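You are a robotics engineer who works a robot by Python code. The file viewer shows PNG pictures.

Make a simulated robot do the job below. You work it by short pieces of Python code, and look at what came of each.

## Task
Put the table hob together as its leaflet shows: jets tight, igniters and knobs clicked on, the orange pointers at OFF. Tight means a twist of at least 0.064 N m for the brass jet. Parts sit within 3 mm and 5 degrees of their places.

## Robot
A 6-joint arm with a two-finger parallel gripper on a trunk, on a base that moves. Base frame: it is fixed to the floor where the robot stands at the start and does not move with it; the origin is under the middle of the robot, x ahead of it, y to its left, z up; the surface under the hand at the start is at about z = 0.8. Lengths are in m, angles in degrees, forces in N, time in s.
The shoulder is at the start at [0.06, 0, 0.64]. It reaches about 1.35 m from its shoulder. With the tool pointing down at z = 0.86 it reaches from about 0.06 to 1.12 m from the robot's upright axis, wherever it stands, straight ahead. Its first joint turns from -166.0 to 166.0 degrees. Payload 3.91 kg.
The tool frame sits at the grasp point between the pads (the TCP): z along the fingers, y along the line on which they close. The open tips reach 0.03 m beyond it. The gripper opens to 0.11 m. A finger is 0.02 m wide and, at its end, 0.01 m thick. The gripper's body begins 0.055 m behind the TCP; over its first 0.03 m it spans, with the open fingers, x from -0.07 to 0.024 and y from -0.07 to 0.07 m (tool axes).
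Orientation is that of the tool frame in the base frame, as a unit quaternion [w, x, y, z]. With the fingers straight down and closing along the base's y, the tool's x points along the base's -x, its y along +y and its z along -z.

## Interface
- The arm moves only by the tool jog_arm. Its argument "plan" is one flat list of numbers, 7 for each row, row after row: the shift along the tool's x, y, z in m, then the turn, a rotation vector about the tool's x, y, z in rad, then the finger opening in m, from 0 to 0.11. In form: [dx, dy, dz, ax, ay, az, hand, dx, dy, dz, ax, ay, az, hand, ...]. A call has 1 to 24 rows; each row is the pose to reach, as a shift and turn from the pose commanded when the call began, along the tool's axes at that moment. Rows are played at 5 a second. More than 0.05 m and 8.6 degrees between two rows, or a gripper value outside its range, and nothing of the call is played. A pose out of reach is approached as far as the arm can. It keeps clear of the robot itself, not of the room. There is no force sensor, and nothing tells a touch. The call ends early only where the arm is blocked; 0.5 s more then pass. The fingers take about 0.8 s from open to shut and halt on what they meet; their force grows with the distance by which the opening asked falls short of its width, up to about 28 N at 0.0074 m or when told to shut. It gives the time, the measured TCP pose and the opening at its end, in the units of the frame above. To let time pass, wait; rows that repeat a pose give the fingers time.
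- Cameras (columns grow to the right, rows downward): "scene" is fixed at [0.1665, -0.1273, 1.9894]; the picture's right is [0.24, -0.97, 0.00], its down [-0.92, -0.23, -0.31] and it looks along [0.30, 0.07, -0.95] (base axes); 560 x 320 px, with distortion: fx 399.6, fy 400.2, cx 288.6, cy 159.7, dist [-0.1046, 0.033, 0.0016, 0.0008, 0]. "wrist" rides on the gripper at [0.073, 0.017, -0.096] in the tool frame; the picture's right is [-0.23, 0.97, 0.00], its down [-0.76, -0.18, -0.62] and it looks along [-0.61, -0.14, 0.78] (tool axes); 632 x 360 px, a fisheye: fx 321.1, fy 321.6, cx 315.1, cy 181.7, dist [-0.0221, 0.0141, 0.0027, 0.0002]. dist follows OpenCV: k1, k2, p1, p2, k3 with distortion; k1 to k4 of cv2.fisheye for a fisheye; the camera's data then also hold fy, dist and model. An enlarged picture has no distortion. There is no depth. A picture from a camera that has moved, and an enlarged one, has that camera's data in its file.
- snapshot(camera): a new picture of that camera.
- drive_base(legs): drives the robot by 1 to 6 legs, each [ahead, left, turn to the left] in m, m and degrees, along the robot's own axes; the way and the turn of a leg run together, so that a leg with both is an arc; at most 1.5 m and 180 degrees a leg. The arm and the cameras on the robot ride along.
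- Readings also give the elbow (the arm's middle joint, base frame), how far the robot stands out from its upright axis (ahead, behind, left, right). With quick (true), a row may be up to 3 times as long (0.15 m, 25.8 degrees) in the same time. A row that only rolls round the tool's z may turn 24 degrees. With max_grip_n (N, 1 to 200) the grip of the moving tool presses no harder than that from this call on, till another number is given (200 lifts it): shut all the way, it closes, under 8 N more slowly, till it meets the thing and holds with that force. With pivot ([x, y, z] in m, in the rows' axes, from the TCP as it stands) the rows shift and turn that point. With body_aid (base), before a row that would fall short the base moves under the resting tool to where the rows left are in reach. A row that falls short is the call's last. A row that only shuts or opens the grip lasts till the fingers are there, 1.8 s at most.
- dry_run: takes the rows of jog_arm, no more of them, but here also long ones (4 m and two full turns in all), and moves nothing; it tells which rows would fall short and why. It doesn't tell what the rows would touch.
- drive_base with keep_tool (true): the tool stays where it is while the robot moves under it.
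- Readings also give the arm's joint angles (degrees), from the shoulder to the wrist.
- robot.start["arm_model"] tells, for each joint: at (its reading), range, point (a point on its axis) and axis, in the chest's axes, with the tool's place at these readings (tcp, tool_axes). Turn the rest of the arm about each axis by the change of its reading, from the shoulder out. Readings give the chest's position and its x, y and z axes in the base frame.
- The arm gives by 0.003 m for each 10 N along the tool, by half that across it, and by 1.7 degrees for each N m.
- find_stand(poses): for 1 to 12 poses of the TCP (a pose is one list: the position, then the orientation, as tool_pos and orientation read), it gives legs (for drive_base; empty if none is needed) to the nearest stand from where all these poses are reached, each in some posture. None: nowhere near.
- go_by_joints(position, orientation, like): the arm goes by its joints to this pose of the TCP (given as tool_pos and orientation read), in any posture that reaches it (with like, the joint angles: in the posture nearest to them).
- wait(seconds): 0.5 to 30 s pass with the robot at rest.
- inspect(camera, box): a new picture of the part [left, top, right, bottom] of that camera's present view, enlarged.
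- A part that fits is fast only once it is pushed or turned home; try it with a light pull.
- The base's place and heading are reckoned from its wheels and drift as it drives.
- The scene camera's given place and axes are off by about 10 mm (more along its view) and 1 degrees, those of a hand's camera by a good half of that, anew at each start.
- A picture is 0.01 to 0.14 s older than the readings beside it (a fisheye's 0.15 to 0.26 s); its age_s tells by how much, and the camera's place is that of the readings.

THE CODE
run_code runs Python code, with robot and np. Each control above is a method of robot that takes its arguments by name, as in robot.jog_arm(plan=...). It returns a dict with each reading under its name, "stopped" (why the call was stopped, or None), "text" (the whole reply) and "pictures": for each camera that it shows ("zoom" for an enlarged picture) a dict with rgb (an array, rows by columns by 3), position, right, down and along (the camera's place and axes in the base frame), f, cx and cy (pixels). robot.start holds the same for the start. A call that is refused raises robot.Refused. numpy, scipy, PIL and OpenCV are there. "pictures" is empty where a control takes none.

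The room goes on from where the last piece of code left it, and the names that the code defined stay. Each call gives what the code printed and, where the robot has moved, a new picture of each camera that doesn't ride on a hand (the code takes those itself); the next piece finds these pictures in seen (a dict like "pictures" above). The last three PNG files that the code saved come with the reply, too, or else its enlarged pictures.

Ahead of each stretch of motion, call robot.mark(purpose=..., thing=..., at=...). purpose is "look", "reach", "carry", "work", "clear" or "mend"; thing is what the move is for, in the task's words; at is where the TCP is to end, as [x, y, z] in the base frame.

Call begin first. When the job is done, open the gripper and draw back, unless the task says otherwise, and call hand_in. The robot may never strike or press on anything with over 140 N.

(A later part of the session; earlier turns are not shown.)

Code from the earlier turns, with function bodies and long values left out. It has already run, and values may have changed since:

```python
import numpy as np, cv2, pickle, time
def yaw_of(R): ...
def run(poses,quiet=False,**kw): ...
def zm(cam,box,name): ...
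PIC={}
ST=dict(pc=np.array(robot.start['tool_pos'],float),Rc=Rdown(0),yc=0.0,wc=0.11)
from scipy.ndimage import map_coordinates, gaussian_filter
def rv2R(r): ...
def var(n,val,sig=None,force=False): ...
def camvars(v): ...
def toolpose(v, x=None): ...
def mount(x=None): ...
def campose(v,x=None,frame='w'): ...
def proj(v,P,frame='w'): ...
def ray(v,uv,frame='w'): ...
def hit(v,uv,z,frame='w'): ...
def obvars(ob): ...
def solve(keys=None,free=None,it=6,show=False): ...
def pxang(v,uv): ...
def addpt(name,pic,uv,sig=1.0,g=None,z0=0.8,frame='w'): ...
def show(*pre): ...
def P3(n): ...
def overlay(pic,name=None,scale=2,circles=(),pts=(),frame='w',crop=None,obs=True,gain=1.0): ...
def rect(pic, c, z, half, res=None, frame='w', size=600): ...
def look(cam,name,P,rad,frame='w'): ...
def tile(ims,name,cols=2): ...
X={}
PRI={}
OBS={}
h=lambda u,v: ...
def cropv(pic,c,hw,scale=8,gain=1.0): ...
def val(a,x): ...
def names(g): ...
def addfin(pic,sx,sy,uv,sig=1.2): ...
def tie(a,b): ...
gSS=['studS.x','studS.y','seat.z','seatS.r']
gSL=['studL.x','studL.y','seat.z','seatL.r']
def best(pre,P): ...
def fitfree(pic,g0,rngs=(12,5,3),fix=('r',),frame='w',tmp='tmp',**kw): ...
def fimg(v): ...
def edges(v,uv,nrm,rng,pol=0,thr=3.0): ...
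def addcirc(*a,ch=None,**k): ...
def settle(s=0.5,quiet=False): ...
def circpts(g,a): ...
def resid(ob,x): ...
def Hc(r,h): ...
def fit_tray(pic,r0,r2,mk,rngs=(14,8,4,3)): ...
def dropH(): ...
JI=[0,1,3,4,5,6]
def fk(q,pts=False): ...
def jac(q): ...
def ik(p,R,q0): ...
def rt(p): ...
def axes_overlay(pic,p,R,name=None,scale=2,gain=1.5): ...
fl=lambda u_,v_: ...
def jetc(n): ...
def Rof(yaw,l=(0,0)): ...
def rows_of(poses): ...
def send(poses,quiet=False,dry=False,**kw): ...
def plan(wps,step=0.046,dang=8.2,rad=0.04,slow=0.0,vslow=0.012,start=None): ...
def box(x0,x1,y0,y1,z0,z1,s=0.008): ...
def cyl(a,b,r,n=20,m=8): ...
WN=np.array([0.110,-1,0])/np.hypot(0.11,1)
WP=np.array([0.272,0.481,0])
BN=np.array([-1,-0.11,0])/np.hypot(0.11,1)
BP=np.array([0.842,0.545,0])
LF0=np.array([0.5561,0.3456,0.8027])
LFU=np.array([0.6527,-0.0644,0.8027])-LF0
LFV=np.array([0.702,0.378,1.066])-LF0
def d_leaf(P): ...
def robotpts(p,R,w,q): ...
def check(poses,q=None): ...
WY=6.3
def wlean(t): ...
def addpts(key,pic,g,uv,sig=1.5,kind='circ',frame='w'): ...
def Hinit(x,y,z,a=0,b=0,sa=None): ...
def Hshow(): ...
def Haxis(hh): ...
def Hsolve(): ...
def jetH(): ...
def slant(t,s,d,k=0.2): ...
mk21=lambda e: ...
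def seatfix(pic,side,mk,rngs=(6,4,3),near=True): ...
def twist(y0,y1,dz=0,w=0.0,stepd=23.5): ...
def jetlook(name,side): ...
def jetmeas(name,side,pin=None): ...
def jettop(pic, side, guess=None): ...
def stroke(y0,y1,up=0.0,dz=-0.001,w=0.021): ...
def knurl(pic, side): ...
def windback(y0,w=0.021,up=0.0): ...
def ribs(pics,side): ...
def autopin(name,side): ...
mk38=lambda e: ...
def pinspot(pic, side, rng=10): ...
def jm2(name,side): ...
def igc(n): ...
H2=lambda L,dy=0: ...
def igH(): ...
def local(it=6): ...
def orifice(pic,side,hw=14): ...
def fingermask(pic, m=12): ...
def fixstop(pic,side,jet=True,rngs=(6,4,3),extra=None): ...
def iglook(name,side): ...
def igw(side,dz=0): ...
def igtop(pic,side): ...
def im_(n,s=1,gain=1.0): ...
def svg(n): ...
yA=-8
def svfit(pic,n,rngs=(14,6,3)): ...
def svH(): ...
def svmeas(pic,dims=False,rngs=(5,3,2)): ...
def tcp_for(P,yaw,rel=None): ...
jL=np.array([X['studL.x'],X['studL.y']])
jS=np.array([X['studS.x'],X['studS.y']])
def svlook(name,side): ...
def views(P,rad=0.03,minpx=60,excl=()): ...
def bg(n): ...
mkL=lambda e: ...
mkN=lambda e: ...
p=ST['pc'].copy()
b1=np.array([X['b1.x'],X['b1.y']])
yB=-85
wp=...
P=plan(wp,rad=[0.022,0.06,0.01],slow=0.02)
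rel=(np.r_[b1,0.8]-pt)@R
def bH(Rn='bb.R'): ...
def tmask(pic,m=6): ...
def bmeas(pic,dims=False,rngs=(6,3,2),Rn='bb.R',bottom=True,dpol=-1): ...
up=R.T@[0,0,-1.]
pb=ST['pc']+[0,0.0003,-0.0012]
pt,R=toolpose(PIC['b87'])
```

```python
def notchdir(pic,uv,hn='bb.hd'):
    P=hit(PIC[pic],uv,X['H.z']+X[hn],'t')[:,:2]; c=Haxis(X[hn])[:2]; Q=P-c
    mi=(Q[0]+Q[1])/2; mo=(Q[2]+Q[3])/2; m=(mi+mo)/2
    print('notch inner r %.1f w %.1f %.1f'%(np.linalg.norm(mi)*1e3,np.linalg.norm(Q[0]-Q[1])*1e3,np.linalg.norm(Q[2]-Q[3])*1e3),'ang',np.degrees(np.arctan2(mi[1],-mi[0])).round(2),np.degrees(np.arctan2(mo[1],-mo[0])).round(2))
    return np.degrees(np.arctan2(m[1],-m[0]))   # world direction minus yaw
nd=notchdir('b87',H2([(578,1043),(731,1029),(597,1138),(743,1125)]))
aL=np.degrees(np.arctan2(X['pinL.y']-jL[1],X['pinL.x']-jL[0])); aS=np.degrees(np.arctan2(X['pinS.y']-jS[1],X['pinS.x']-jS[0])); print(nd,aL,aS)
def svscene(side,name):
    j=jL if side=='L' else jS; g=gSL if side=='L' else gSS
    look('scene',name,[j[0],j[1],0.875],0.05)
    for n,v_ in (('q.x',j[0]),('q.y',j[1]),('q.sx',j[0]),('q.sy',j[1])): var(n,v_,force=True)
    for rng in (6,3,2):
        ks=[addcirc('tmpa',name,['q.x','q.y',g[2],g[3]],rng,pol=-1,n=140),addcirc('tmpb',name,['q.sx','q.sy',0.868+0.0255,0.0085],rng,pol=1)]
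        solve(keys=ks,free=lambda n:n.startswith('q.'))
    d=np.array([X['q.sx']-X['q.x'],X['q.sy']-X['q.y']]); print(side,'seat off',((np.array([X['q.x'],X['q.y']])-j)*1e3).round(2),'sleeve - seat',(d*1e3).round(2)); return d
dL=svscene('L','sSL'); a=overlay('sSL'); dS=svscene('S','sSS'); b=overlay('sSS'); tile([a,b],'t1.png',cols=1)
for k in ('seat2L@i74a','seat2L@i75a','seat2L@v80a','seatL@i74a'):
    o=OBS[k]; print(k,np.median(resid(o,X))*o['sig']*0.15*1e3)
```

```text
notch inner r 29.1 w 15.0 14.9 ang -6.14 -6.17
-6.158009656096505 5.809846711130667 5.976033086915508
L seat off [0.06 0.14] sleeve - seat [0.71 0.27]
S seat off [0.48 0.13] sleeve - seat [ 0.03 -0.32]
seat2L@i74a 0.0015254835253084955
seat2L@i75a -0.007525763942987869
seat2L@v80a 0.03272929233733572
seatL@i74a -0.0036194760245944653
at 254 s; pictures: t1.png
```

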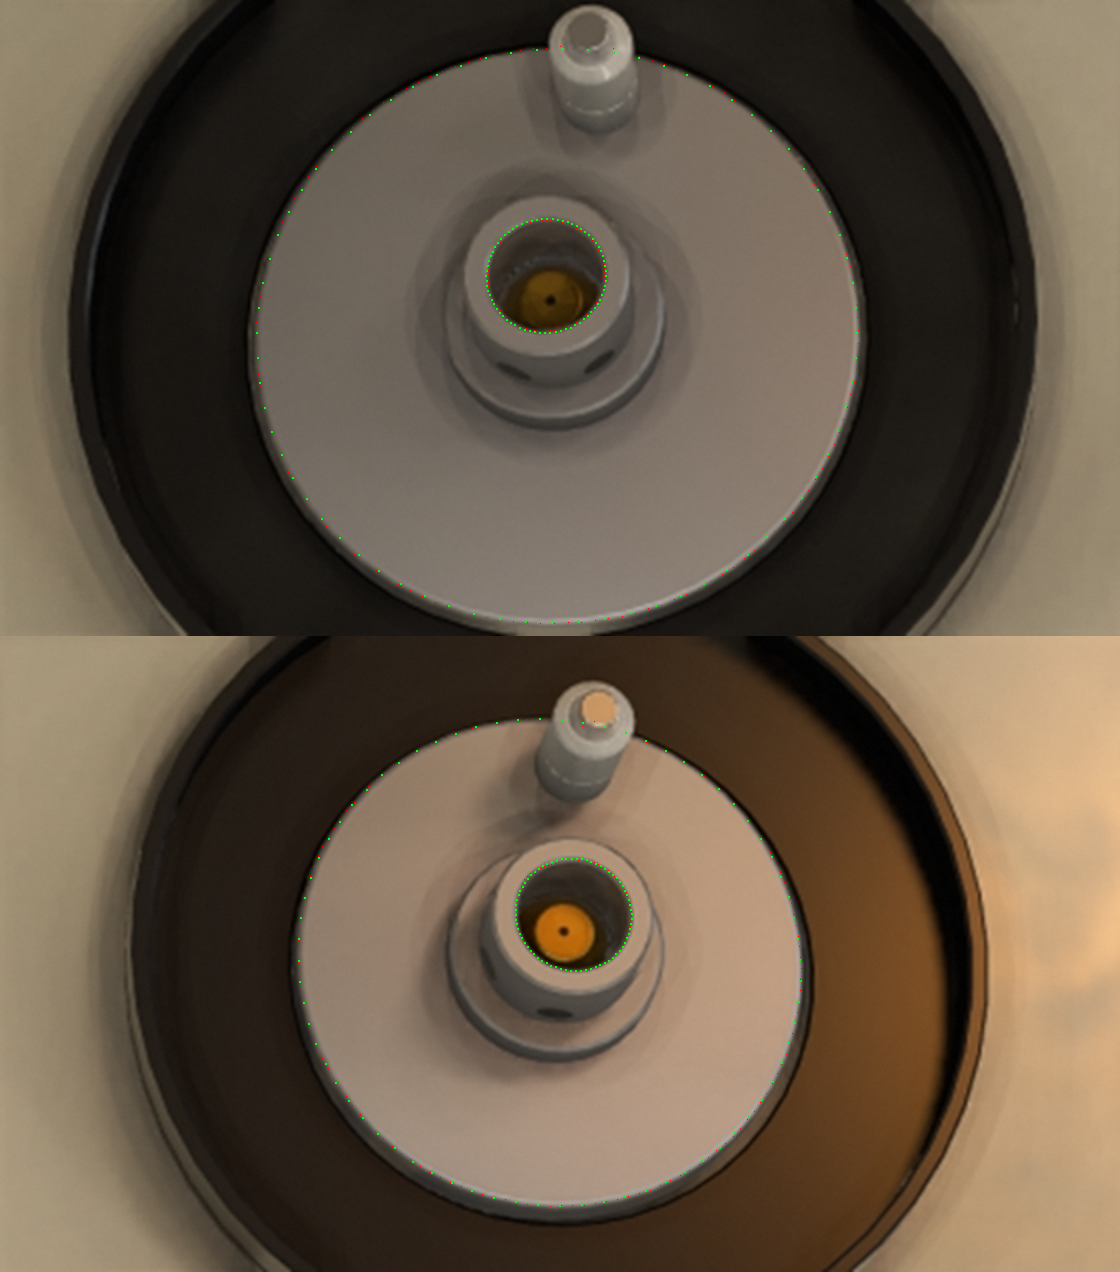

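```python
REL=Haxis(0); yP=11.6; cL=jL+[0.0006,0.0003]
t=tcp_for([cL[0],cL[1],0.8995],yP)-[-0.0002,-0.0004,0.0025]
robot.mark(purpose='carry',thing='large burner base',at=[float(t[0]),float(t[1]),0.917])
wp=[(pb[0],pb[1]+0.004,0.935,yB+4,0),(0.488,-0.33,0.968,yB+30,0),(t[0],t[1]-0.003,0.966,yP,0),(t[0],t[1],t[2],yP,0)]
P=plan(wp,rad=[0.045,0.05,0.018],slow=0.012); print([(q[0].round(3).tolist(),round(q[1])) for q in P]); run(P)
settle()
def blook(name,side,c,Rn='bb.R',arc=50,bottom=False):
    j=jL if side=='L' else jS; g=gSL if side=='L' else gSS
    look('wrist',name,[j[0]-0.004,j[1],0.878],0.062)
    for k in [k for k in OBS if k.startswith('H')]: OBS.pop(k)
    for n in 'ab': PRI['H.'+n]=(X['H.'+n],np.radians(1.0))
    bmeas(name,rngs=(5,3,2),Rn=Rn,bottom=bottom)
    v=PIC[name]; M=np.zeros(v['rgb'].shape[:2],np.uint8); P=np.concatenate([proj(v,circpts([val(a,X) for a in Hc(X[Rn]+0.0012,hh)],np.linspace(0,6.28,60)),'t') for hh in (0,-0.01)]); cv2.fillConvexPoly(M,cv2.convexHull(P.astype(np.float32)).astype(np.int32),1)
    m0=tmask(name); mk=lambda e:m0(e)&(M[np.clip(e[:,1].astype(int),0,M.shape[0]-1),np.clip(e[:,0].astype(int),0,M.shape[1]-1)]==0)
    for rng in (8,4,3):
        if addcirc('seat2'+side,name,g,rng,pol=-1,arc=('near',100),sig=1.0,mask=mk,n=140): local()
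    pt,R=toolpose(v); b=pt+R@Haxis(0); e=b-np.r_[c,0.876]
    print(name,'tcp',pt.round(4),'true-cmd',((pt-ST['pc'])*1e3).round(1),'yaw %.2f'%yaw_of(R),'part - place',(e*1e3).round(2))
    overlay(name,name+'.png',scale=2,circles=[[X['pin%s.x'%side],X['pin%s.y'%side],0.891,0.006]]); return pt,R,e
pt88,R88,e88=blook('b88','L',cL)
```

```text
[([0.495, -0.484, 0.859], -84), ([0.495, -0.481, 0.901], -82), ([0.494, -0.457, 0.937], -77), ([0.492, -0.415, 0.949], -70), ([0.49, -0.371, 0.959], -62), ([0.488, -0.327, 0.966], -54), ([0.486, -0.282, 0.968], -46), ([0.485, -0.237, 0.967], -38), ([0.483, -0.193, 0.967], -30), ([0.481, -0.149, 0.967], -22), ([0.48, -0.104, 0.967], -14), ([0.478, -0.06, 0.967], -6), ([0.476, -0.015, 0.966], 2), ([0.475, 0.028, 0.966], 9), ([0.474, 0.042, 0.949], 12), ([0.474, 0.043, 0.938], 12)]
t 258.1 p [0.4714 0.044  0.94  ] yaw 11.5 w 0.0332 err mm [-2.7  0.9  1.8] deg [ 0.08  0.35 -0.12] j [-6.0, -17.2, 0.0, 119.7, 0.2, 77.7, -5.5] 
t 258.6 p [0.4714 0.0439 0.9399] yaw 11.4 w 0.0332 err mm [-2.7  0.8  1.7] deg [ 0.08  0.35 -0.24] j [-6.0, -17.2, 0.0, 119.7, 0.2, 77.7, -5.5] 
H [ 0.06  0.11 41.14] +- [0.08 0.06 0.13] tilt [-0.1  0.2] +- [0.2 0.2]
b88 tcp [0.4727 0.0435 0.9401] true-cmd [-1.5  0.5  1.9] yaw 11.43 part - place [-1.57  1.05 22.98]
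at 259 s; pictures: scene, b88.png
```

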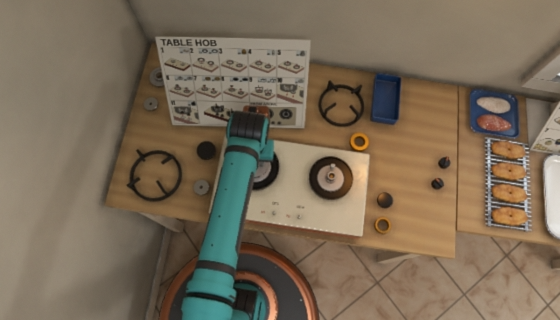

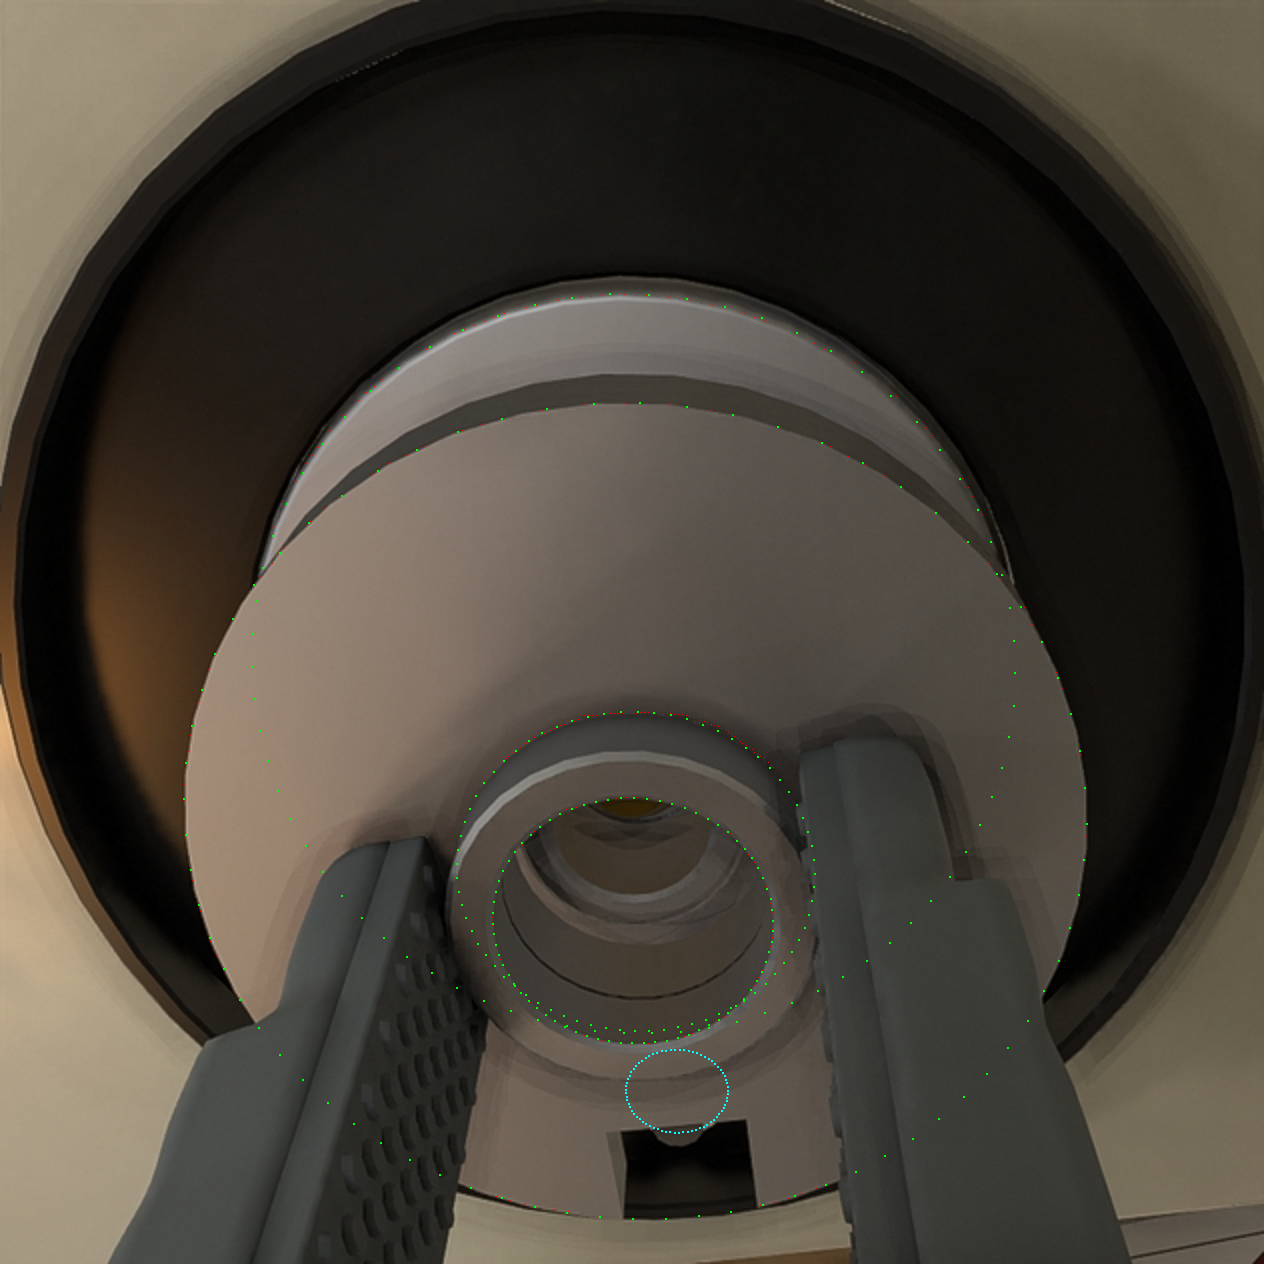

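```python
p=ST['pc']+[0.0012,-0.0012,-0.0035]
send([(p,yP,0)]); settle()
pt89,R89,e89=blook('b89','L',cL)
```

```text
t 259.4 p [0.4741 0.043  0.9378] yaw 11.5 w 0.0332 err mm [-1.2  1.1  3.1] deg [ 0.08  0.35 -0.12] j [-5.8, -16.9, 0.0, 119.8, 0.2, 77.3, -5.7] 
t 259.9 p [0.474  0.0428 0.9377] yaw 11.5 w 0.0332 err mm [-1.3  0.9  3. ] deg [ 0.08  0.35 -0.12] j [-5.7, -16.9, 0.0, 119.8, 0.2, 77.3, -5.7] 
H [3.000e-02 1.000e-01 4.112e+01] +- [0.08 0.06 0.13] tilt [-0.2  0.1] +- [0.2 0.2]
b89 tcp [0.4746 0.0419 0.9372] true-cmd [-0.7  0.1  2.5] yaw 11.44 part - place [ 0.5  -0.55 20.11]
at 260 s; pictures: scene, b89.png
```

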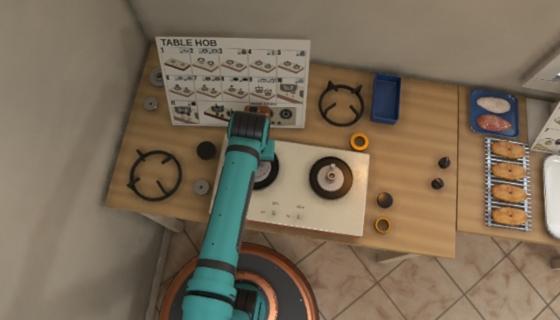

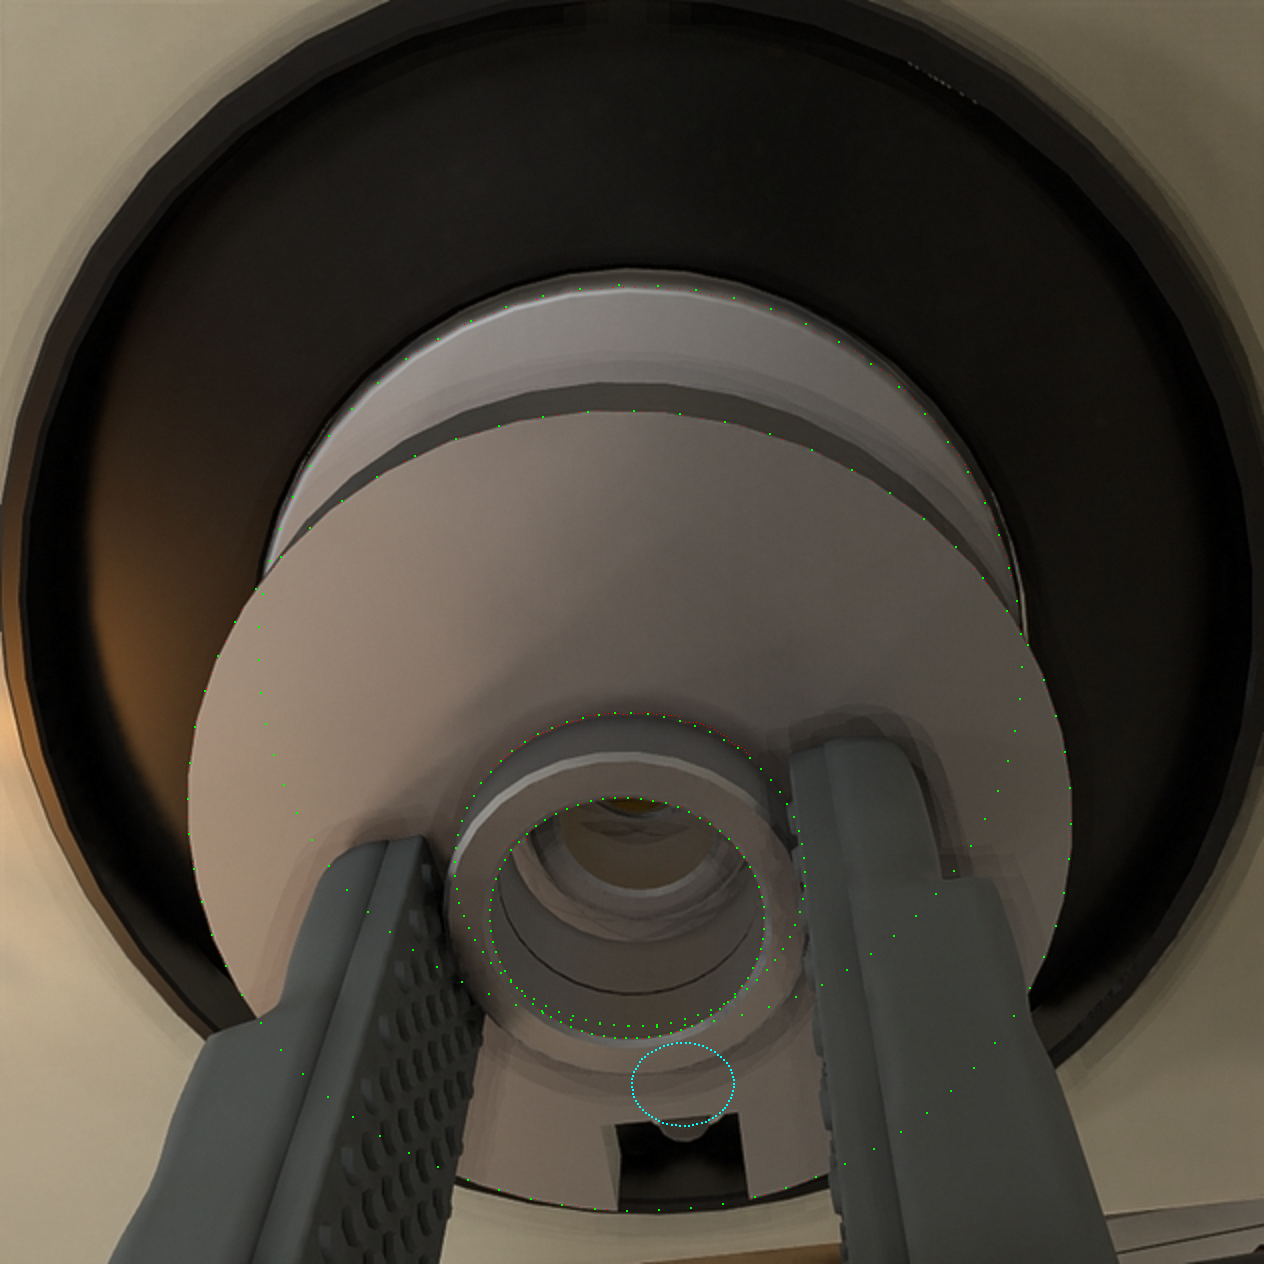

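```python
p=ST['pc']+[-0.0007,0.0004,0]; Z=lambda z:np.r_[p[:2],z]; z0=p[2]
send([(Z(z0-0.0015),yP,0),(Z(z0-0.004),yP,0),(Z(z0-0.0075),yP,0)])
if ST['p'][2]-ST['pc'][2]<0.0048:
    send([(Z(z0-0.013),yP,0),(Z(z0-0.018),yP,0),(Z(z0-0.0215),yP,0)])
settle()
pt90,R90,e90=blook('b90','L',cL)
```

```text
t 261.0 p [0.4738 0.0426 0.9294] yaw 11.5 w 0.0332 err mm [-0.8  0.3  2.2] deg [ 0.08  0.35 -0.12] j [-5.8, -16.9, 0.0, 120.5, 0.2, 76.5, -5.7] 
t 262.0 p [0.4744 0.0418 0.9164] yaw 11.4 w 0.0332 err mm [-0.2 -0.5  3.2] deg [ 0.08  0.35 -0.24] j [-5.9, -16.5, 0.0, 121.7, 0.2, 75.0, -5.6] 
t 262.5 p [0.4743 0.0417 0.9164] yaw 11.5 w 0.0332 err mm [-0.3 -0.6  3.2] deg [ 0.09  0.24 -0.12] j [-5.9, -16.6, 0.0, 121.7, 0.2, 75.0, -5.6] 
H [-4.000e-02  5.000e-02  4.116e+01] +- [0.09 0.07 0.15] tilt [ 0.  -0.2] +- [0.3 0.2]
b90 tcp [0.4755 0.0429 0.9159] true-cmd [0.8 0.6 2.7] yaw 11.54 part - place [ 1.32  0.32 -1.25]
at 263 s; pictures: scene, b90.png
```

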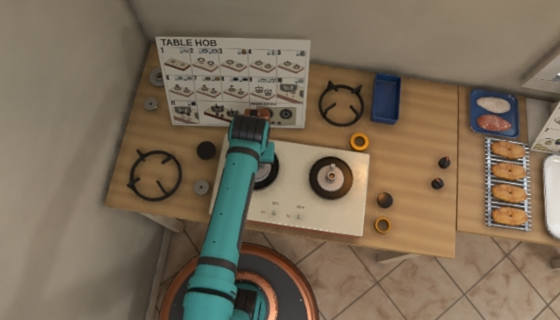

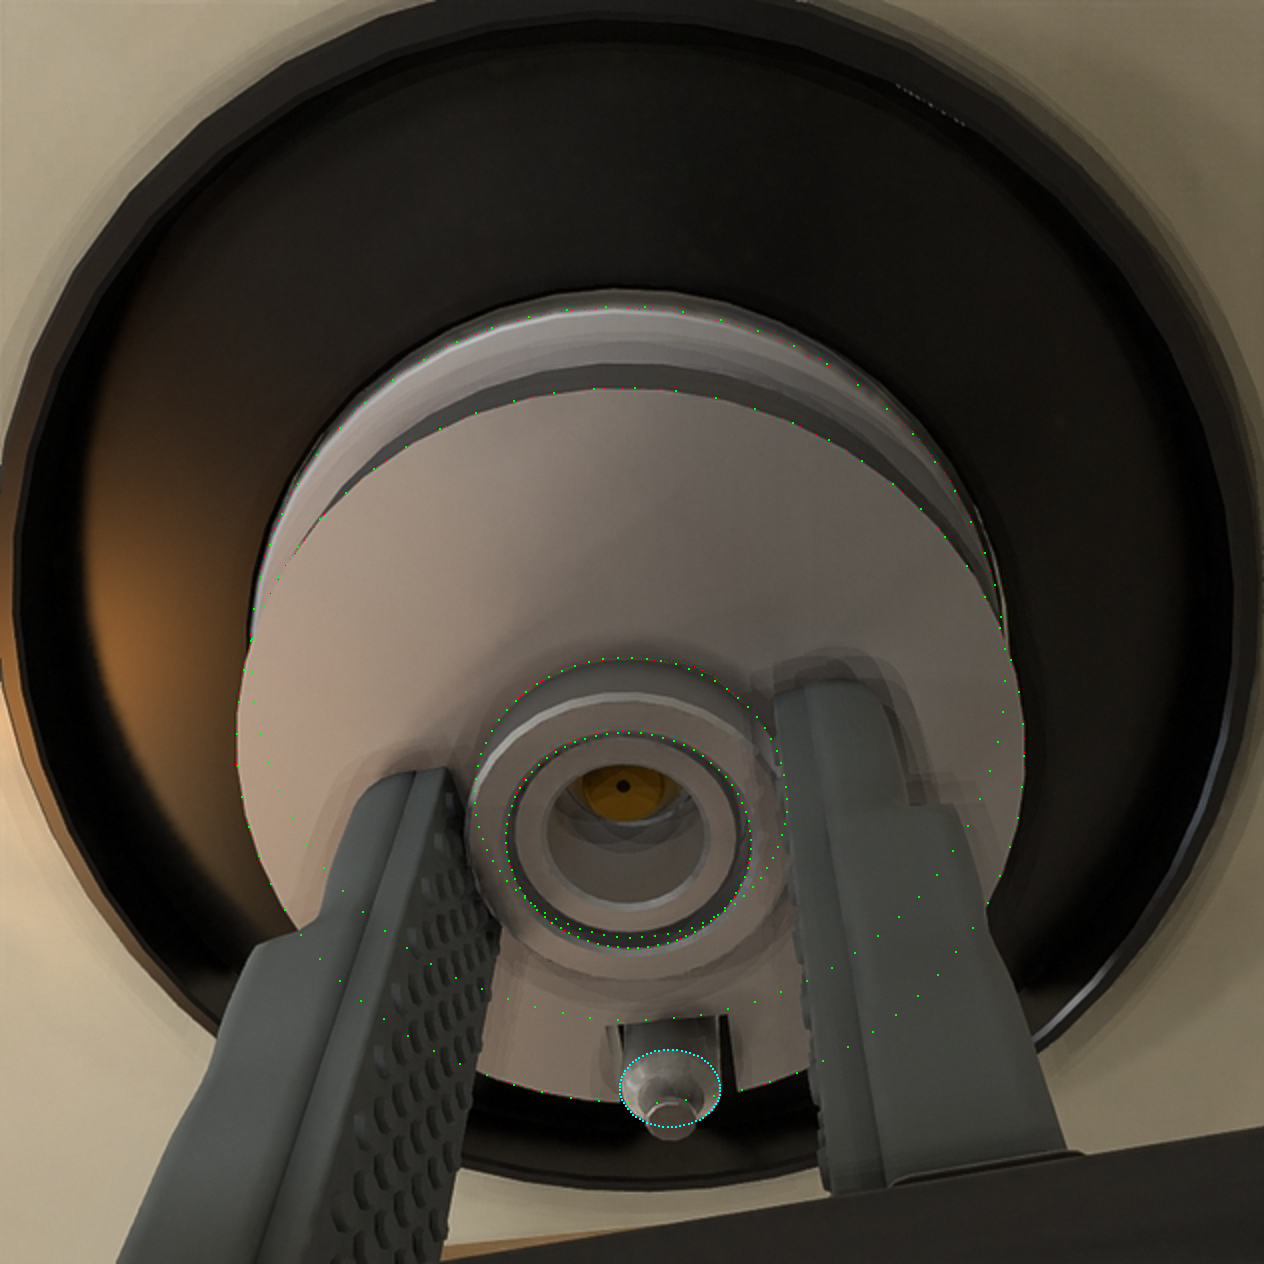

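```python
orifice('b90','L',hw=5); local()
pt,R=toolpose(PIC['b90']); print(pt.round(4),((pt+R@Haxis(0)-np.r_[jL,0.876])*1e3).round(2), resid(OBS['jettopL@b90'],X))
def spot(pic,uv,hw=5):
    v=PIC[pic]; x,y=int(round(uv[0])),int(round(uv[1])); r=gaussian_filter(v['rgb'][...,0].astype(float),0.7)[y-hw:y+hw+1,x-hw:x+hw+1]
    m=r<0.5*(r.min()+np.median(r)); n,lab=cv2.connectedComponents(m.astype(np.uint8)); k=lab[np.unravel_index(np.argmin(r),r.shape)]; yy,xx=np.nonzero(lab==k); return (x-hw+xx.mean(),y-hw+yy.mean())
u=spot('b90',h(623,786)); print(u,proj(PIC['b90'],[jL[0],jL[1],X['jetz']]))
print(hit(PIC['b90'],u,X['H.z']-(X['jetz']-0.8755),'t')*1e3)
```

```text
[0.4755 0.043  0.9168] [ 1.9   0.74 -0.4 ] [0.76695357 1.0204769  0.21845594]
(np.float64(311.1034482758621), np.float64(392.48275862068965)) [[311.64070163 393.21926923]]
[[ 2.25420798 -0.30921525 32.53121109]]
at 263 s; pictures: none, as the robot has not moved
```

```python
p=ST['pc']+[-0.0024,-0.0009,0.0005]
send([(p,yP,0)]); settle()
def blook2(name,side,c,**k):
    pt,R,e=blook(name,side,c,**k); j=jL if side=='L' else jS
    u=spot(name,proj(PIC[name],[j[0],j[1],X['jetz']])[0]); addpt('jettop'+side,name,u,sig=0.7,g=['stud%s.x'%side,'stud%s.y'%side,'jetz']); local()
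    pt,R=toolpose(PIC[name]); e=pt+R@Haxis(0)-np.r_[j,0.876]; print('with orifice: part - jet',(e*1e3).round(2)); return pt,R,e
pt91,R91,e91=blook2('b91','L',jL)
```

```text
t 263.1 p [0.4733 0.0411 0.918 ] yaw 11.5 w 0.0332 err mm [ 1.1 -0.3  4.3] deg [ 0.09  0.24 -0.12] j [-5.8, -16.8, 0.0, 121.8, 0.2, 75.0, -5.7] 
t 263.6 p [0.4732 0.041  0.918 ] yaw 11.5 w 0.0332 err mm [ 1.  -0.4  4.3] deg [ 0.09  0.24 -0.12] j [-5.8, -16.8, 0.0, 121.8, 0.2, 75.1, -5.7] 
H [-3.000e-02  4.000e-02  4.116e+01] +- [0.09 0.07 0.15] tilt [-0.  -0.2] +- [0.3 0.2]
b91 tcp [0.4745 0.0415 0.9179] true-cmd [2.3 0.1 4.2] yaw 11.48 part - place [ 1.   -0.75  0.74]
with orifice: part - jet [ 1.12 -0.56 -0.51]
at 264 s; pictures: scene, b91.png
```

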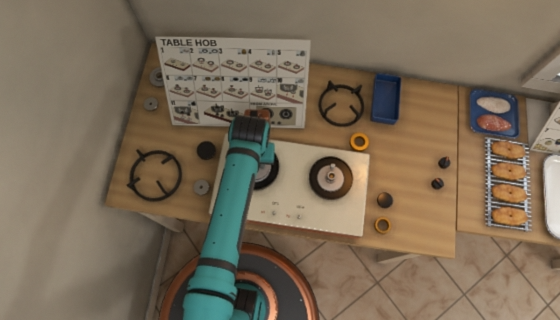

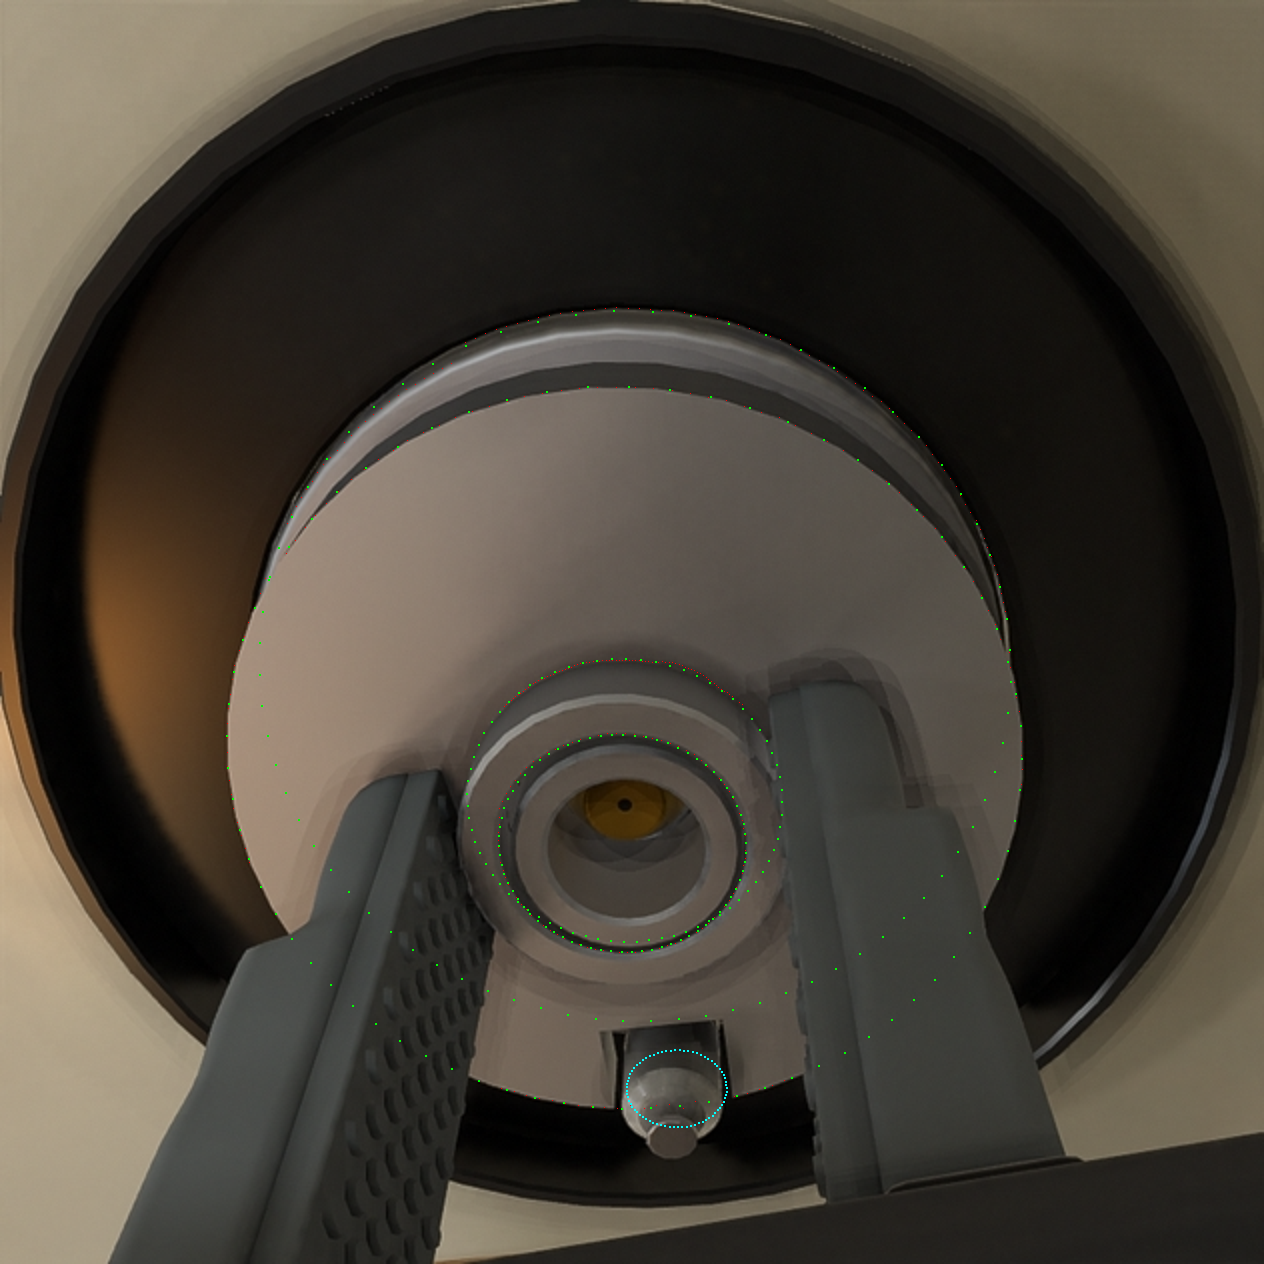

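```python
u=spot('b91',h(625,805)); print(hit(PIC['b91'],u,X['H.z']-(X['jetz']-0.8755),'t')*1e3)
b2=np.array([X['b2.x'],X['b2.y']])
print(hit(PIC['sbL1'],H2([(563,785),(553,838)],636),0.81), LF0,LFU,LFV,WP,WN)
def clear(p,yaw,l,w=0.046,q=None):
    R=Rof(yaw,l); q=ik(np.array(p),R,np.array([-34,20,90,0,70,28.]) if q is None else q); o={}
    for k,P in robotpts(np.array(p),R,w,q).items():
        for nm,d in (('wall',((P-WP)@WN).min()),('back',((P-BP)@BN).min()),('leaf',d_leaf(P).min())):
            if nm not in o or d<o[nm][0]: o[nm]=(round(float(d),4),k)
    return o,q
def lean2(side,fwd):   # side>0: wrist away from the wall; fwd>0: wrist toward the robot
    a=np.radians(WY); return tuple(side*np.array([np.cos(a),np.sin(a)])+fwd*np.array([np.sin(a),-np.cos(a)]))
for fwd in (0,8,15,22):
    for side in (-4,-2,0):
        l=lean2(side,fwd); R=Rof(8,l); tip=np.r_[b2,0.8135]; p_=tip-R[:,2]*0.0305
        o,q=clear(p_,8,l); print(fwd,side,o,(p_-0.205*R[:,2]).round(3),q.round(0))
```

```text
[[ 2.40570992e-01 -1.48953217e-02  3.25312387e+01]]
[[0.74029744 0.4552785  0.81      ]
 [0.72761151 0.45289001 0.81      ]] [0.5561 0.3456 0.8027] [ 0.0966 -0.41    0.    ] [0.1459 0.0324 0.2633] [0.272 0.481 0.   ] [ 0.10934048 -0.99400436  0.        ]
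0 -4 {'wall': (0.0047, 'wrist'), 'back': (0.0265, 'copper'), 'leaf': (0.0152, 'wrist')} [0.705 0.459 1.048] [-35.  21.  87.  -4.  74.  29.]
0 -2 {'wall': (0.0132, 'wrist'), 'back': (0.0265, 'copper'), 'leaf': (0.0071, 'wrist')} [0.706 0.451 1.049] [-35.  21.  88.  -2.  72.  27.]
0 0 {'wall': (0.0218, 'wrist'), 'back': (0.0265, 'copper'), 'leaf': (0.0015, 'wrist')} [0.707 0.443 1.049] [-34.  20.  88.  -0.  71.  26.]
8 -4 {'wall': (0.0042, 'wrist'), 'back': (0.0397, 'copper'), 'leaf': (0.0182, 'wrist')} [0.673 0.455 1.046] [-37.  19.  91.  -8.  66.  32.]
8 -2 {'wall': (0.0126, 'wrist'), 'back': (0.0396, 'copper'), 'leaf': (0.0108, 'wrist')} [0.673 0.447 1.047] [-36.  18.  92.  -6.  64.  31.]
8 0 {'wall': (0.021, 'wrist'), 'back': (0.0396, 'copper'), 'leaf': (0.0036, 'wrist')} [0.674 0.439 1.047] [-36.  18.  92.  -4.  63.  29.]
15 -4 {'wall': (0.0035, 'wrist'), 'back': (0.053, 'copper'), 'leaf': (0.0219, 'body')} [0.645 0.452 1.04 ] [-38.  16.  95. -13.  59.  36.]
15 -2 {'wall': (0.0119, 'wrist'), 'back': (0.0528, 'copper'), 'leaf': (0.0164, 'wrist')} [0.645 0.444 1.041] [-37.  16.  95. -11.  57.  34.]
15 0 {'wall': (0.0204, 'wrist'), 'back': (0.0527, 'copper'), 'leaf': (0.0109, 'wrist')} [0.646 0.436 1.041] [-37.  16.  96.  -9.  56.  33.]
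22 -4 {'wall': (0.0033, 'wrist'), 'back': (0.0676, 'copper'), 'leaf': (0.0212, 'body')} [0.617 0.449 1.031] [-39.  15.  98. -19.  52.  41.]
22 -2 {'wall': (0.0114, 'wrist'), 'back': (0.0674, 'copper'), 'leaf': (0.0162, 'body')} [0.618 0.441 1.032] [-38.  14.  99. -17.  50.  39.]
22 0 {'wall': (0.0195, 'wrist'), 'back': (0.0672, 'copper'), 'leaf': (0.0111, 'body')} [0.619 0.433 1.032] [-38.  14.  99. -15.  49.  38.]
at 264 s; pictures: none, as the robot has not moved
```

```python
y2=8.0; l2=lean2(-1.4,14); R2=Rof(y2,l2)
# contact line 4 mm toward the lower (camera-side) finger corner
g2=np.r_[b2,0.8125]-R2@np.array([0.003,0,0.0305]); print(g2, 'low corner z',(g2+R2@[0.01,0,0.0305])[2])
p=ST['pc'].copy()
uw=np.array([np.cos(np.radians(WY)),np.sin(np.radians(WY)),0]); nw=np.array([-uw[1],uw[0],0])
hov=g2+[0,0,0.016]-0.004*uw
def W7(p,y,w,l): return (p[0],p[1],p[2],y,w,l[0],l[1])
wp=[W7([p[0],p[1],0.962],yP,0.046,(0,0)),W7([0.50,0.36,0.945],y2,0.046,lean2(0,12)),W7(g2-0.13*uw+[0,0,0.045]-0.010*nw,y2,0.046,lean2(-0.5,14)),W7(g2-0.045*uw+[0,0,0.022],y2,0.046,l2),W7(hov,y2,0.046,l2)]
P=plan(wp,rad=[0.02,0.06,0.04,0.02],slow=0.06,vslow=0.02,start=list(p)+[yP,0.046,0,0])
q=np.array(ST['j'])[JI]
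def dense(P,n=3):
    out=[]
    for a,b in zip(P[:-1],P[1:]):
        for k in range(n):
            f=k/n; out.append((a[0]+(b[0]-a[0])*f,a[1]+(b[1]-a[1])*f,a[2],tuple(np.array(a[3])+(np.array(b[3])-np.array(a[3]))*f)))
    return out+[P[-1]]
for s in dense(P,2):
    o,q=clear(s[0],s[1],s[3],q=q); print(s[0].round(3),o['wall'],o['leaf'])
print(clear(g2,y2,l2)); print(len(P))
```

```text
[0.70232615 0.44287996 0.84280823] low corner z 0.8108124845328284
[0.472 0.041 0.933] (0.3989, 'body') (0.1197, 'copper')
[0.473 0.052 0.947] (0.3886, 'body') (0.1244, 'copper')
[0.474 0.062 0.961] (0.3782, 'body') (0.129, 'copper')
[0.476 0.085 0.96 ] (0.3563, 'body') (0.1237, 'copper')
[0.478 0.107 0.958] (0.3344, 'body') (0.1185, 'copper')
[0.48  0.129 0.957] (0.3126, 'body') (0.1133, 'copper')
[0.482 0.152 0.956] (0.2907, 'body') (0.1081, 'copper')
[0.484 0.174 0.955] (0.2688, 'body') (0.1029, 'copper')
[0.486 0.196 0.954] (0.2455, 'wrist') (0.0977, 'copper')
[0.488 0.219 0.953] (0.2224, 'wrist') (0.0926, 'copper')
[0.49  0.241 0.951] (0.1994, 'wrist') (0.0875, 'copper')
[0.492 0.263 0.95 ] (0.1766, 'wrist') (0.0824, 'copper')
[0.494 0.286 0.949] (0.1539, 'wrist') (0.0773, 'copper')
[0.497 0.308 0.947] (0.1318, 'wrist') (0.0709, 'copper')
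[0.5   0.33  0.945] (0.1098, 'wrist') (0.066, 'copper')
[0.509 0.349 0.938] (0.0911, 'wrist') (0.0543, 'copper')
[0.517 0.368 0.932] (0.0725, 'wrist') (0.0427, 'copper')
[0.531 0.382 0.921] (0.06, 'wrist') (0.0248, 'copper')
[0.545 0.396 0.91 ] (0.0476, 'wrist') (0.0094, 'copper')
[0.562 0.406 0.9  ] (0.0386, 'wrist') (0.0142, 'copper')
[0.579 0.417 0.889] (0.0297, 'wrist') (0.0217, 'fing')
[0.599 0.423 0.882] (0.0249, 'wrist') (0.0153, 'body')
[0.619 0.429 0.875] (0.0202, 'wrist') (0.0103, 'body')
[0.632 0.432 0.872] (0.0183, 'wrist') (0.0111, 'body')
[0.645 0.435 0.868] (0.0163, 'wrist') (0.0122, 'body')
[0.654 0.437 0.866] (0.0155, 'wrist') (0.0125, 'body')
[0.663 0.438 0.864] (0.0147, 'wrist') (0.0131, 'body')
[0.673 0.439 0.863] (0.0145, 'wrist') (0.0133, 'body')
[0.682 0.441 0.861] (0.0144, 'wrist') (0.0132, 'body')
[0.69  0.442 0.86 ] (0.0145, 'wrist') (0.0131, 'body')
[0.698 0.442 0.859] (0.0145, 'wrist') (0.0131, 'body')
({'wall': (0.0145, 'wrist'), 'back': (0.0479, 'copper'), 'leaf': (0.0129, 'wrist')}, array([-36.76227947,  16.49751095,  94.66468534,  -9.7680718 ,
        57.77889148,  33.17767035]))
16
at 264 s; pictures: none, as the robot has not moved
```

```python
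wp=[W7([p[0],p[1],0.962],yP,0.046,(0,0)),W7([0.475,0.395,0.935],y2,0.046,lean2(0,12)),W7(g2-0.13*uw+[0,0,0.045]-0.004*nw,y2,0.046,lean2(-0.5,14)),W7(g2-0.045*uw+[0,0,0.020]+0.001*nw,y2,0.046,l2),W7(hov,y2,0.046,l2)]
P=plan(wp,rad=[0.02,0.06,0.04,0.02],slow=0.10,vslow=0.024,start=list(p)+[yP,0.046,0,0])
q=np.array(ST['j'])[JI]
for s in dense(P,2)[12:]:
    o,q=clear(s[0],s[1],s[3],q=q); print(s[0].round(3),o['wall'],o['leaf'])
print(len(P))
```

```text
[0.474 0.286 0.943] (0.151, 'wrist') (0.0891, 'copper')
[0.474 0.308 0.942] (0.1282, 'wrist') (0.0856, 'copper')
[0.474 0.331 0.94 ] (0.1057, 'wrist') (0.0833, 'copper')
[0.478 0.352 0.937] (0.0843, 'wrist') (0.0773, 'copper')
[0.482 0.374 0.933] (0.063, 'wrist') (0.0714, 'copper')
[0.496 0.389 0.926] (0.0494, 'wrist') (0.0555, 'copper')
[0.51  0.404 0.918] (0.0358, 'wrist') (0.0435, 'copper')
[0.53  0.411 0.909] (0.0311, 'wrist') (0.0295, 'copper')
[0.549 0.417 0.9  ] (0.0264, 'wrist') (0.0273, 'copper')
[0.569 0.422 0.892] (0.0233, 'wrist') (0.0288, 'copper')
[0.588 0.427 0.884] (0.0202, 'wrist') (0.0264, 'body')
[0.601 0.429 0.88 ] (0.0188, 'wrist') (0.0166, 'body')
[0.613 0.431 0.876] (0.0174, 'wrist') (0.0135, 'body')
[0.624 0.433 0.873] (0.0164, 'wrist') (0.0137, 'body')
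[0.635 0.435 0.869] (0.0153, 'wrist') (0.0139, 'body')
[0.646 0.437 0.867] (0.0146, 'wrist') (0.0139, 'body')
[0.658 0.439 0.864] (0.0138, 'wrist') (0.014, 'body')
[0.669 0.44  0.862] (0.0139, 'wrist') (0.0138, 'body')
[0.681 0.441 0.861] (0.0139, 'wrist') (0.0136, 'body')
[0.689 0.442 0.86 ] (0.0142, 'wrist') (0.0133, 'body')
[0.698 0.442 0.859] (0.0145, 'wrist') (0.0131, 'body')
17
at 264 s; pictures: none, as the robot has not moved
```

```python
zm('scene',[120,25,220,135],'sW9')
pts=[LF0+LFV*k for k in np.linspace(0,1,7)]+[np.array([x_,0.481+0.110*(x_-0.272),0.8]) for x_ in (0.5,0.6,0.7,0.8)]
overlay('sW9','t1.png',scale=2,pts=pts,circles=[bg('b2')[0]],gain=1.4)
```

```text
at 264 s; pictures: t1.png
```

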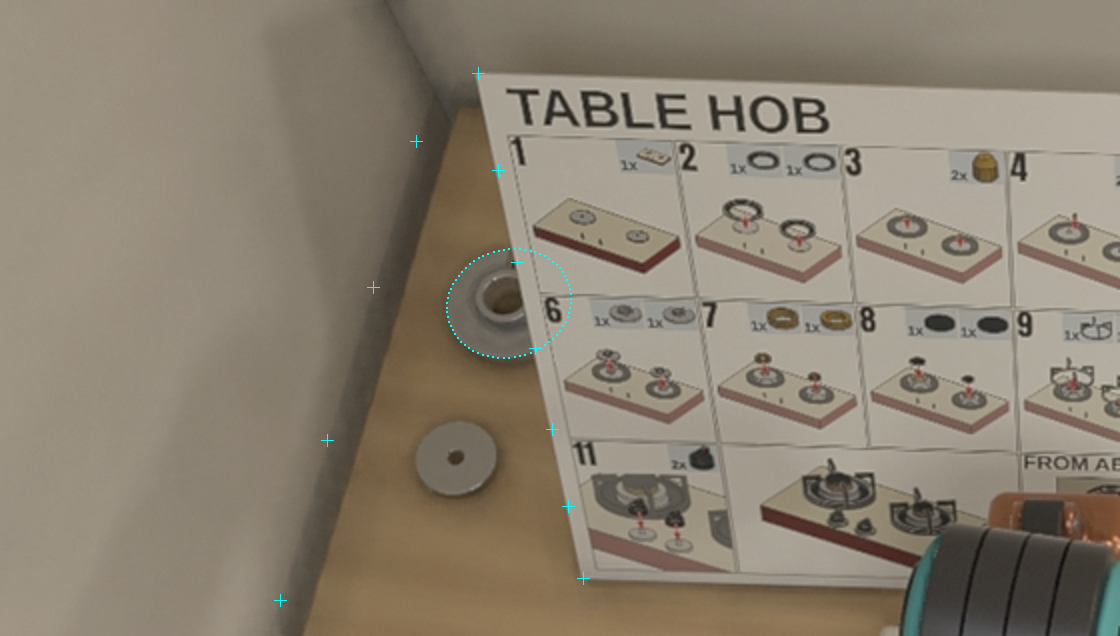

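```python
zm('scene',[120,200,220,320],'sW10')
pts=[np.array([x_,0.481+0.110*(x_-0.272),z_]) for x_ in (-0.1,0.0,0.1,0.2,0.3,0.4) for z_ in (0.0,0.08)]
overlay('sW10','t1.png',scale=2,pts=pts,gain=1.4)
overlay('sW9','t2.png',scale=2,pts=[np.array([0.842,0.545,z_]) for z_ in (0.76,0.8,0.85,0.9)],gain=1.6)
```

```text
at 264 s; pictures: t1.png, t2.png
```

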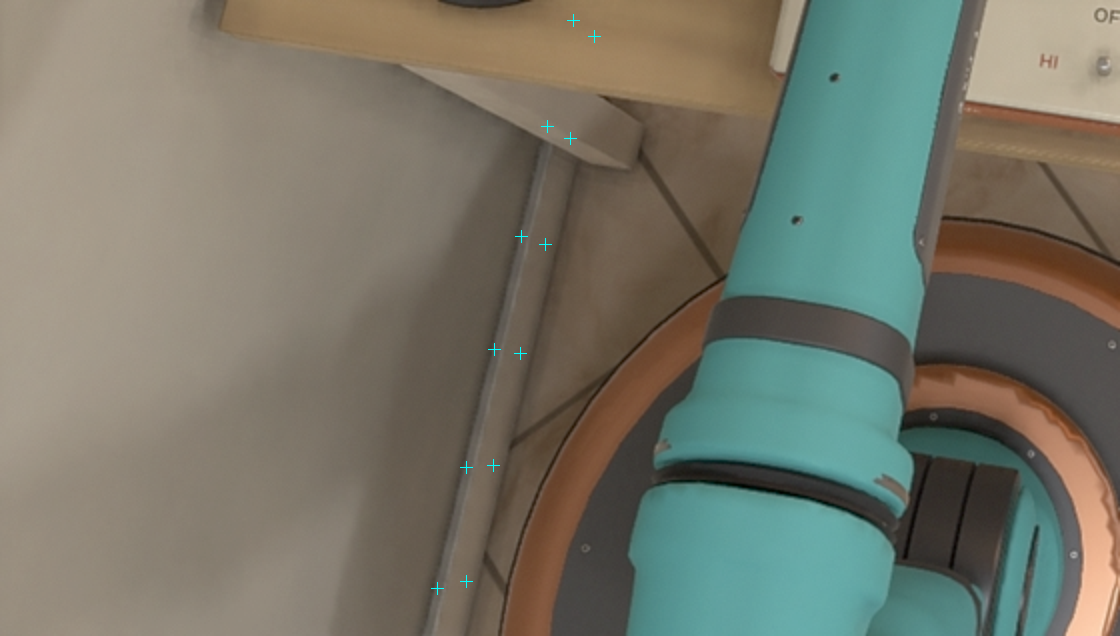

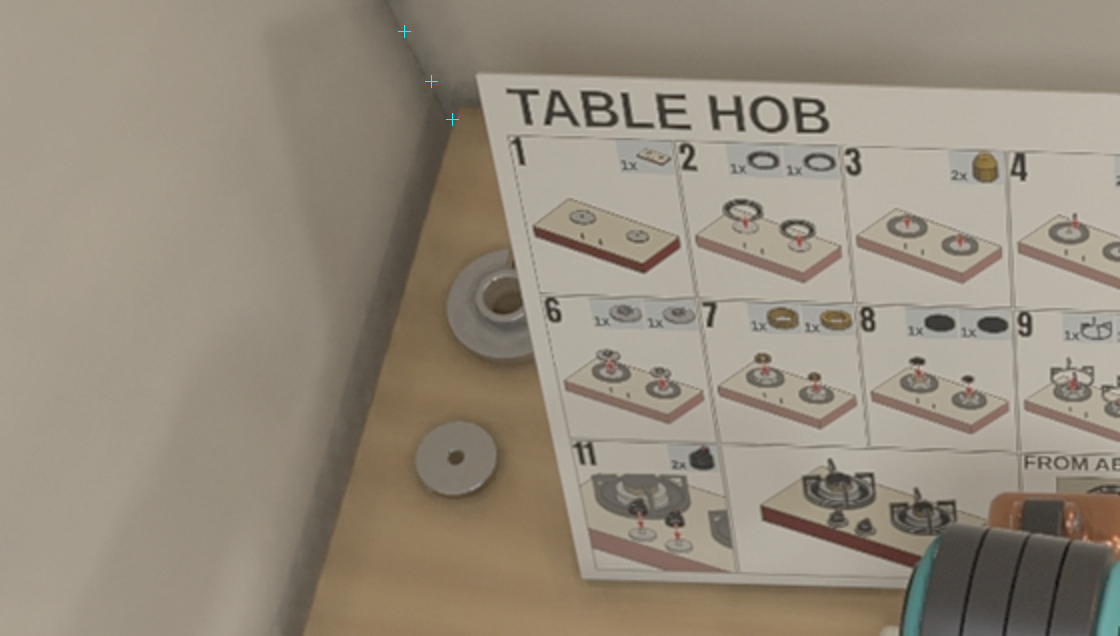

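```python
robot.mark(purpose='clear',thing='large burner base',at=[float(p[0]),float(p[1]),0.96])
send([(p,yP,0.046)])
robot.mark(purpose='reach',thing='small burner base',at=[float(x) for x in g2])
run(P); settle()
look('wrist','b92',[b2[0],b2[1],0.81],0.046)
zm('scene',[120,15,220,125],'sW11')
overlay('b92','t1.png',scale=2,circles=bg('b2'),gain=1.3); overlay('sW11','t2.png',scale=2,gain=1.3)
```

```text
t 264.2 p [0.4731 0.0409 0.918 ] yaw 11.5 w 0.046 err mm [ 0.9 -0.5  4.3] deg [ 0.08  0.35 -0.12] j [-5.8, -16.8, 0.0, 121.8, 0.2, 75.1, -5.7] 
t 269.0 p [0.6963 0.4425 0.8596] yaw 8.2 w 0.046 err mm [-2.1  0.1  0.8] deg [-0.12  0.25  0.19] j [-37.1, 15.1, 0.0, 94.3, -9.6, 59.6, 33.1] 
t 269.5 p [0.6963 0.4424 0.8596] yaw 8.2 w 0.046 err mm [-2.1 -0.   0.8] deg [-0.12  0.25  0.19] j [-37.1, 15.1, 0.0, 94.3, -9.6, 59.6, 33.1]
at 270 s; pictures: scene, t1.png, t2.png
```

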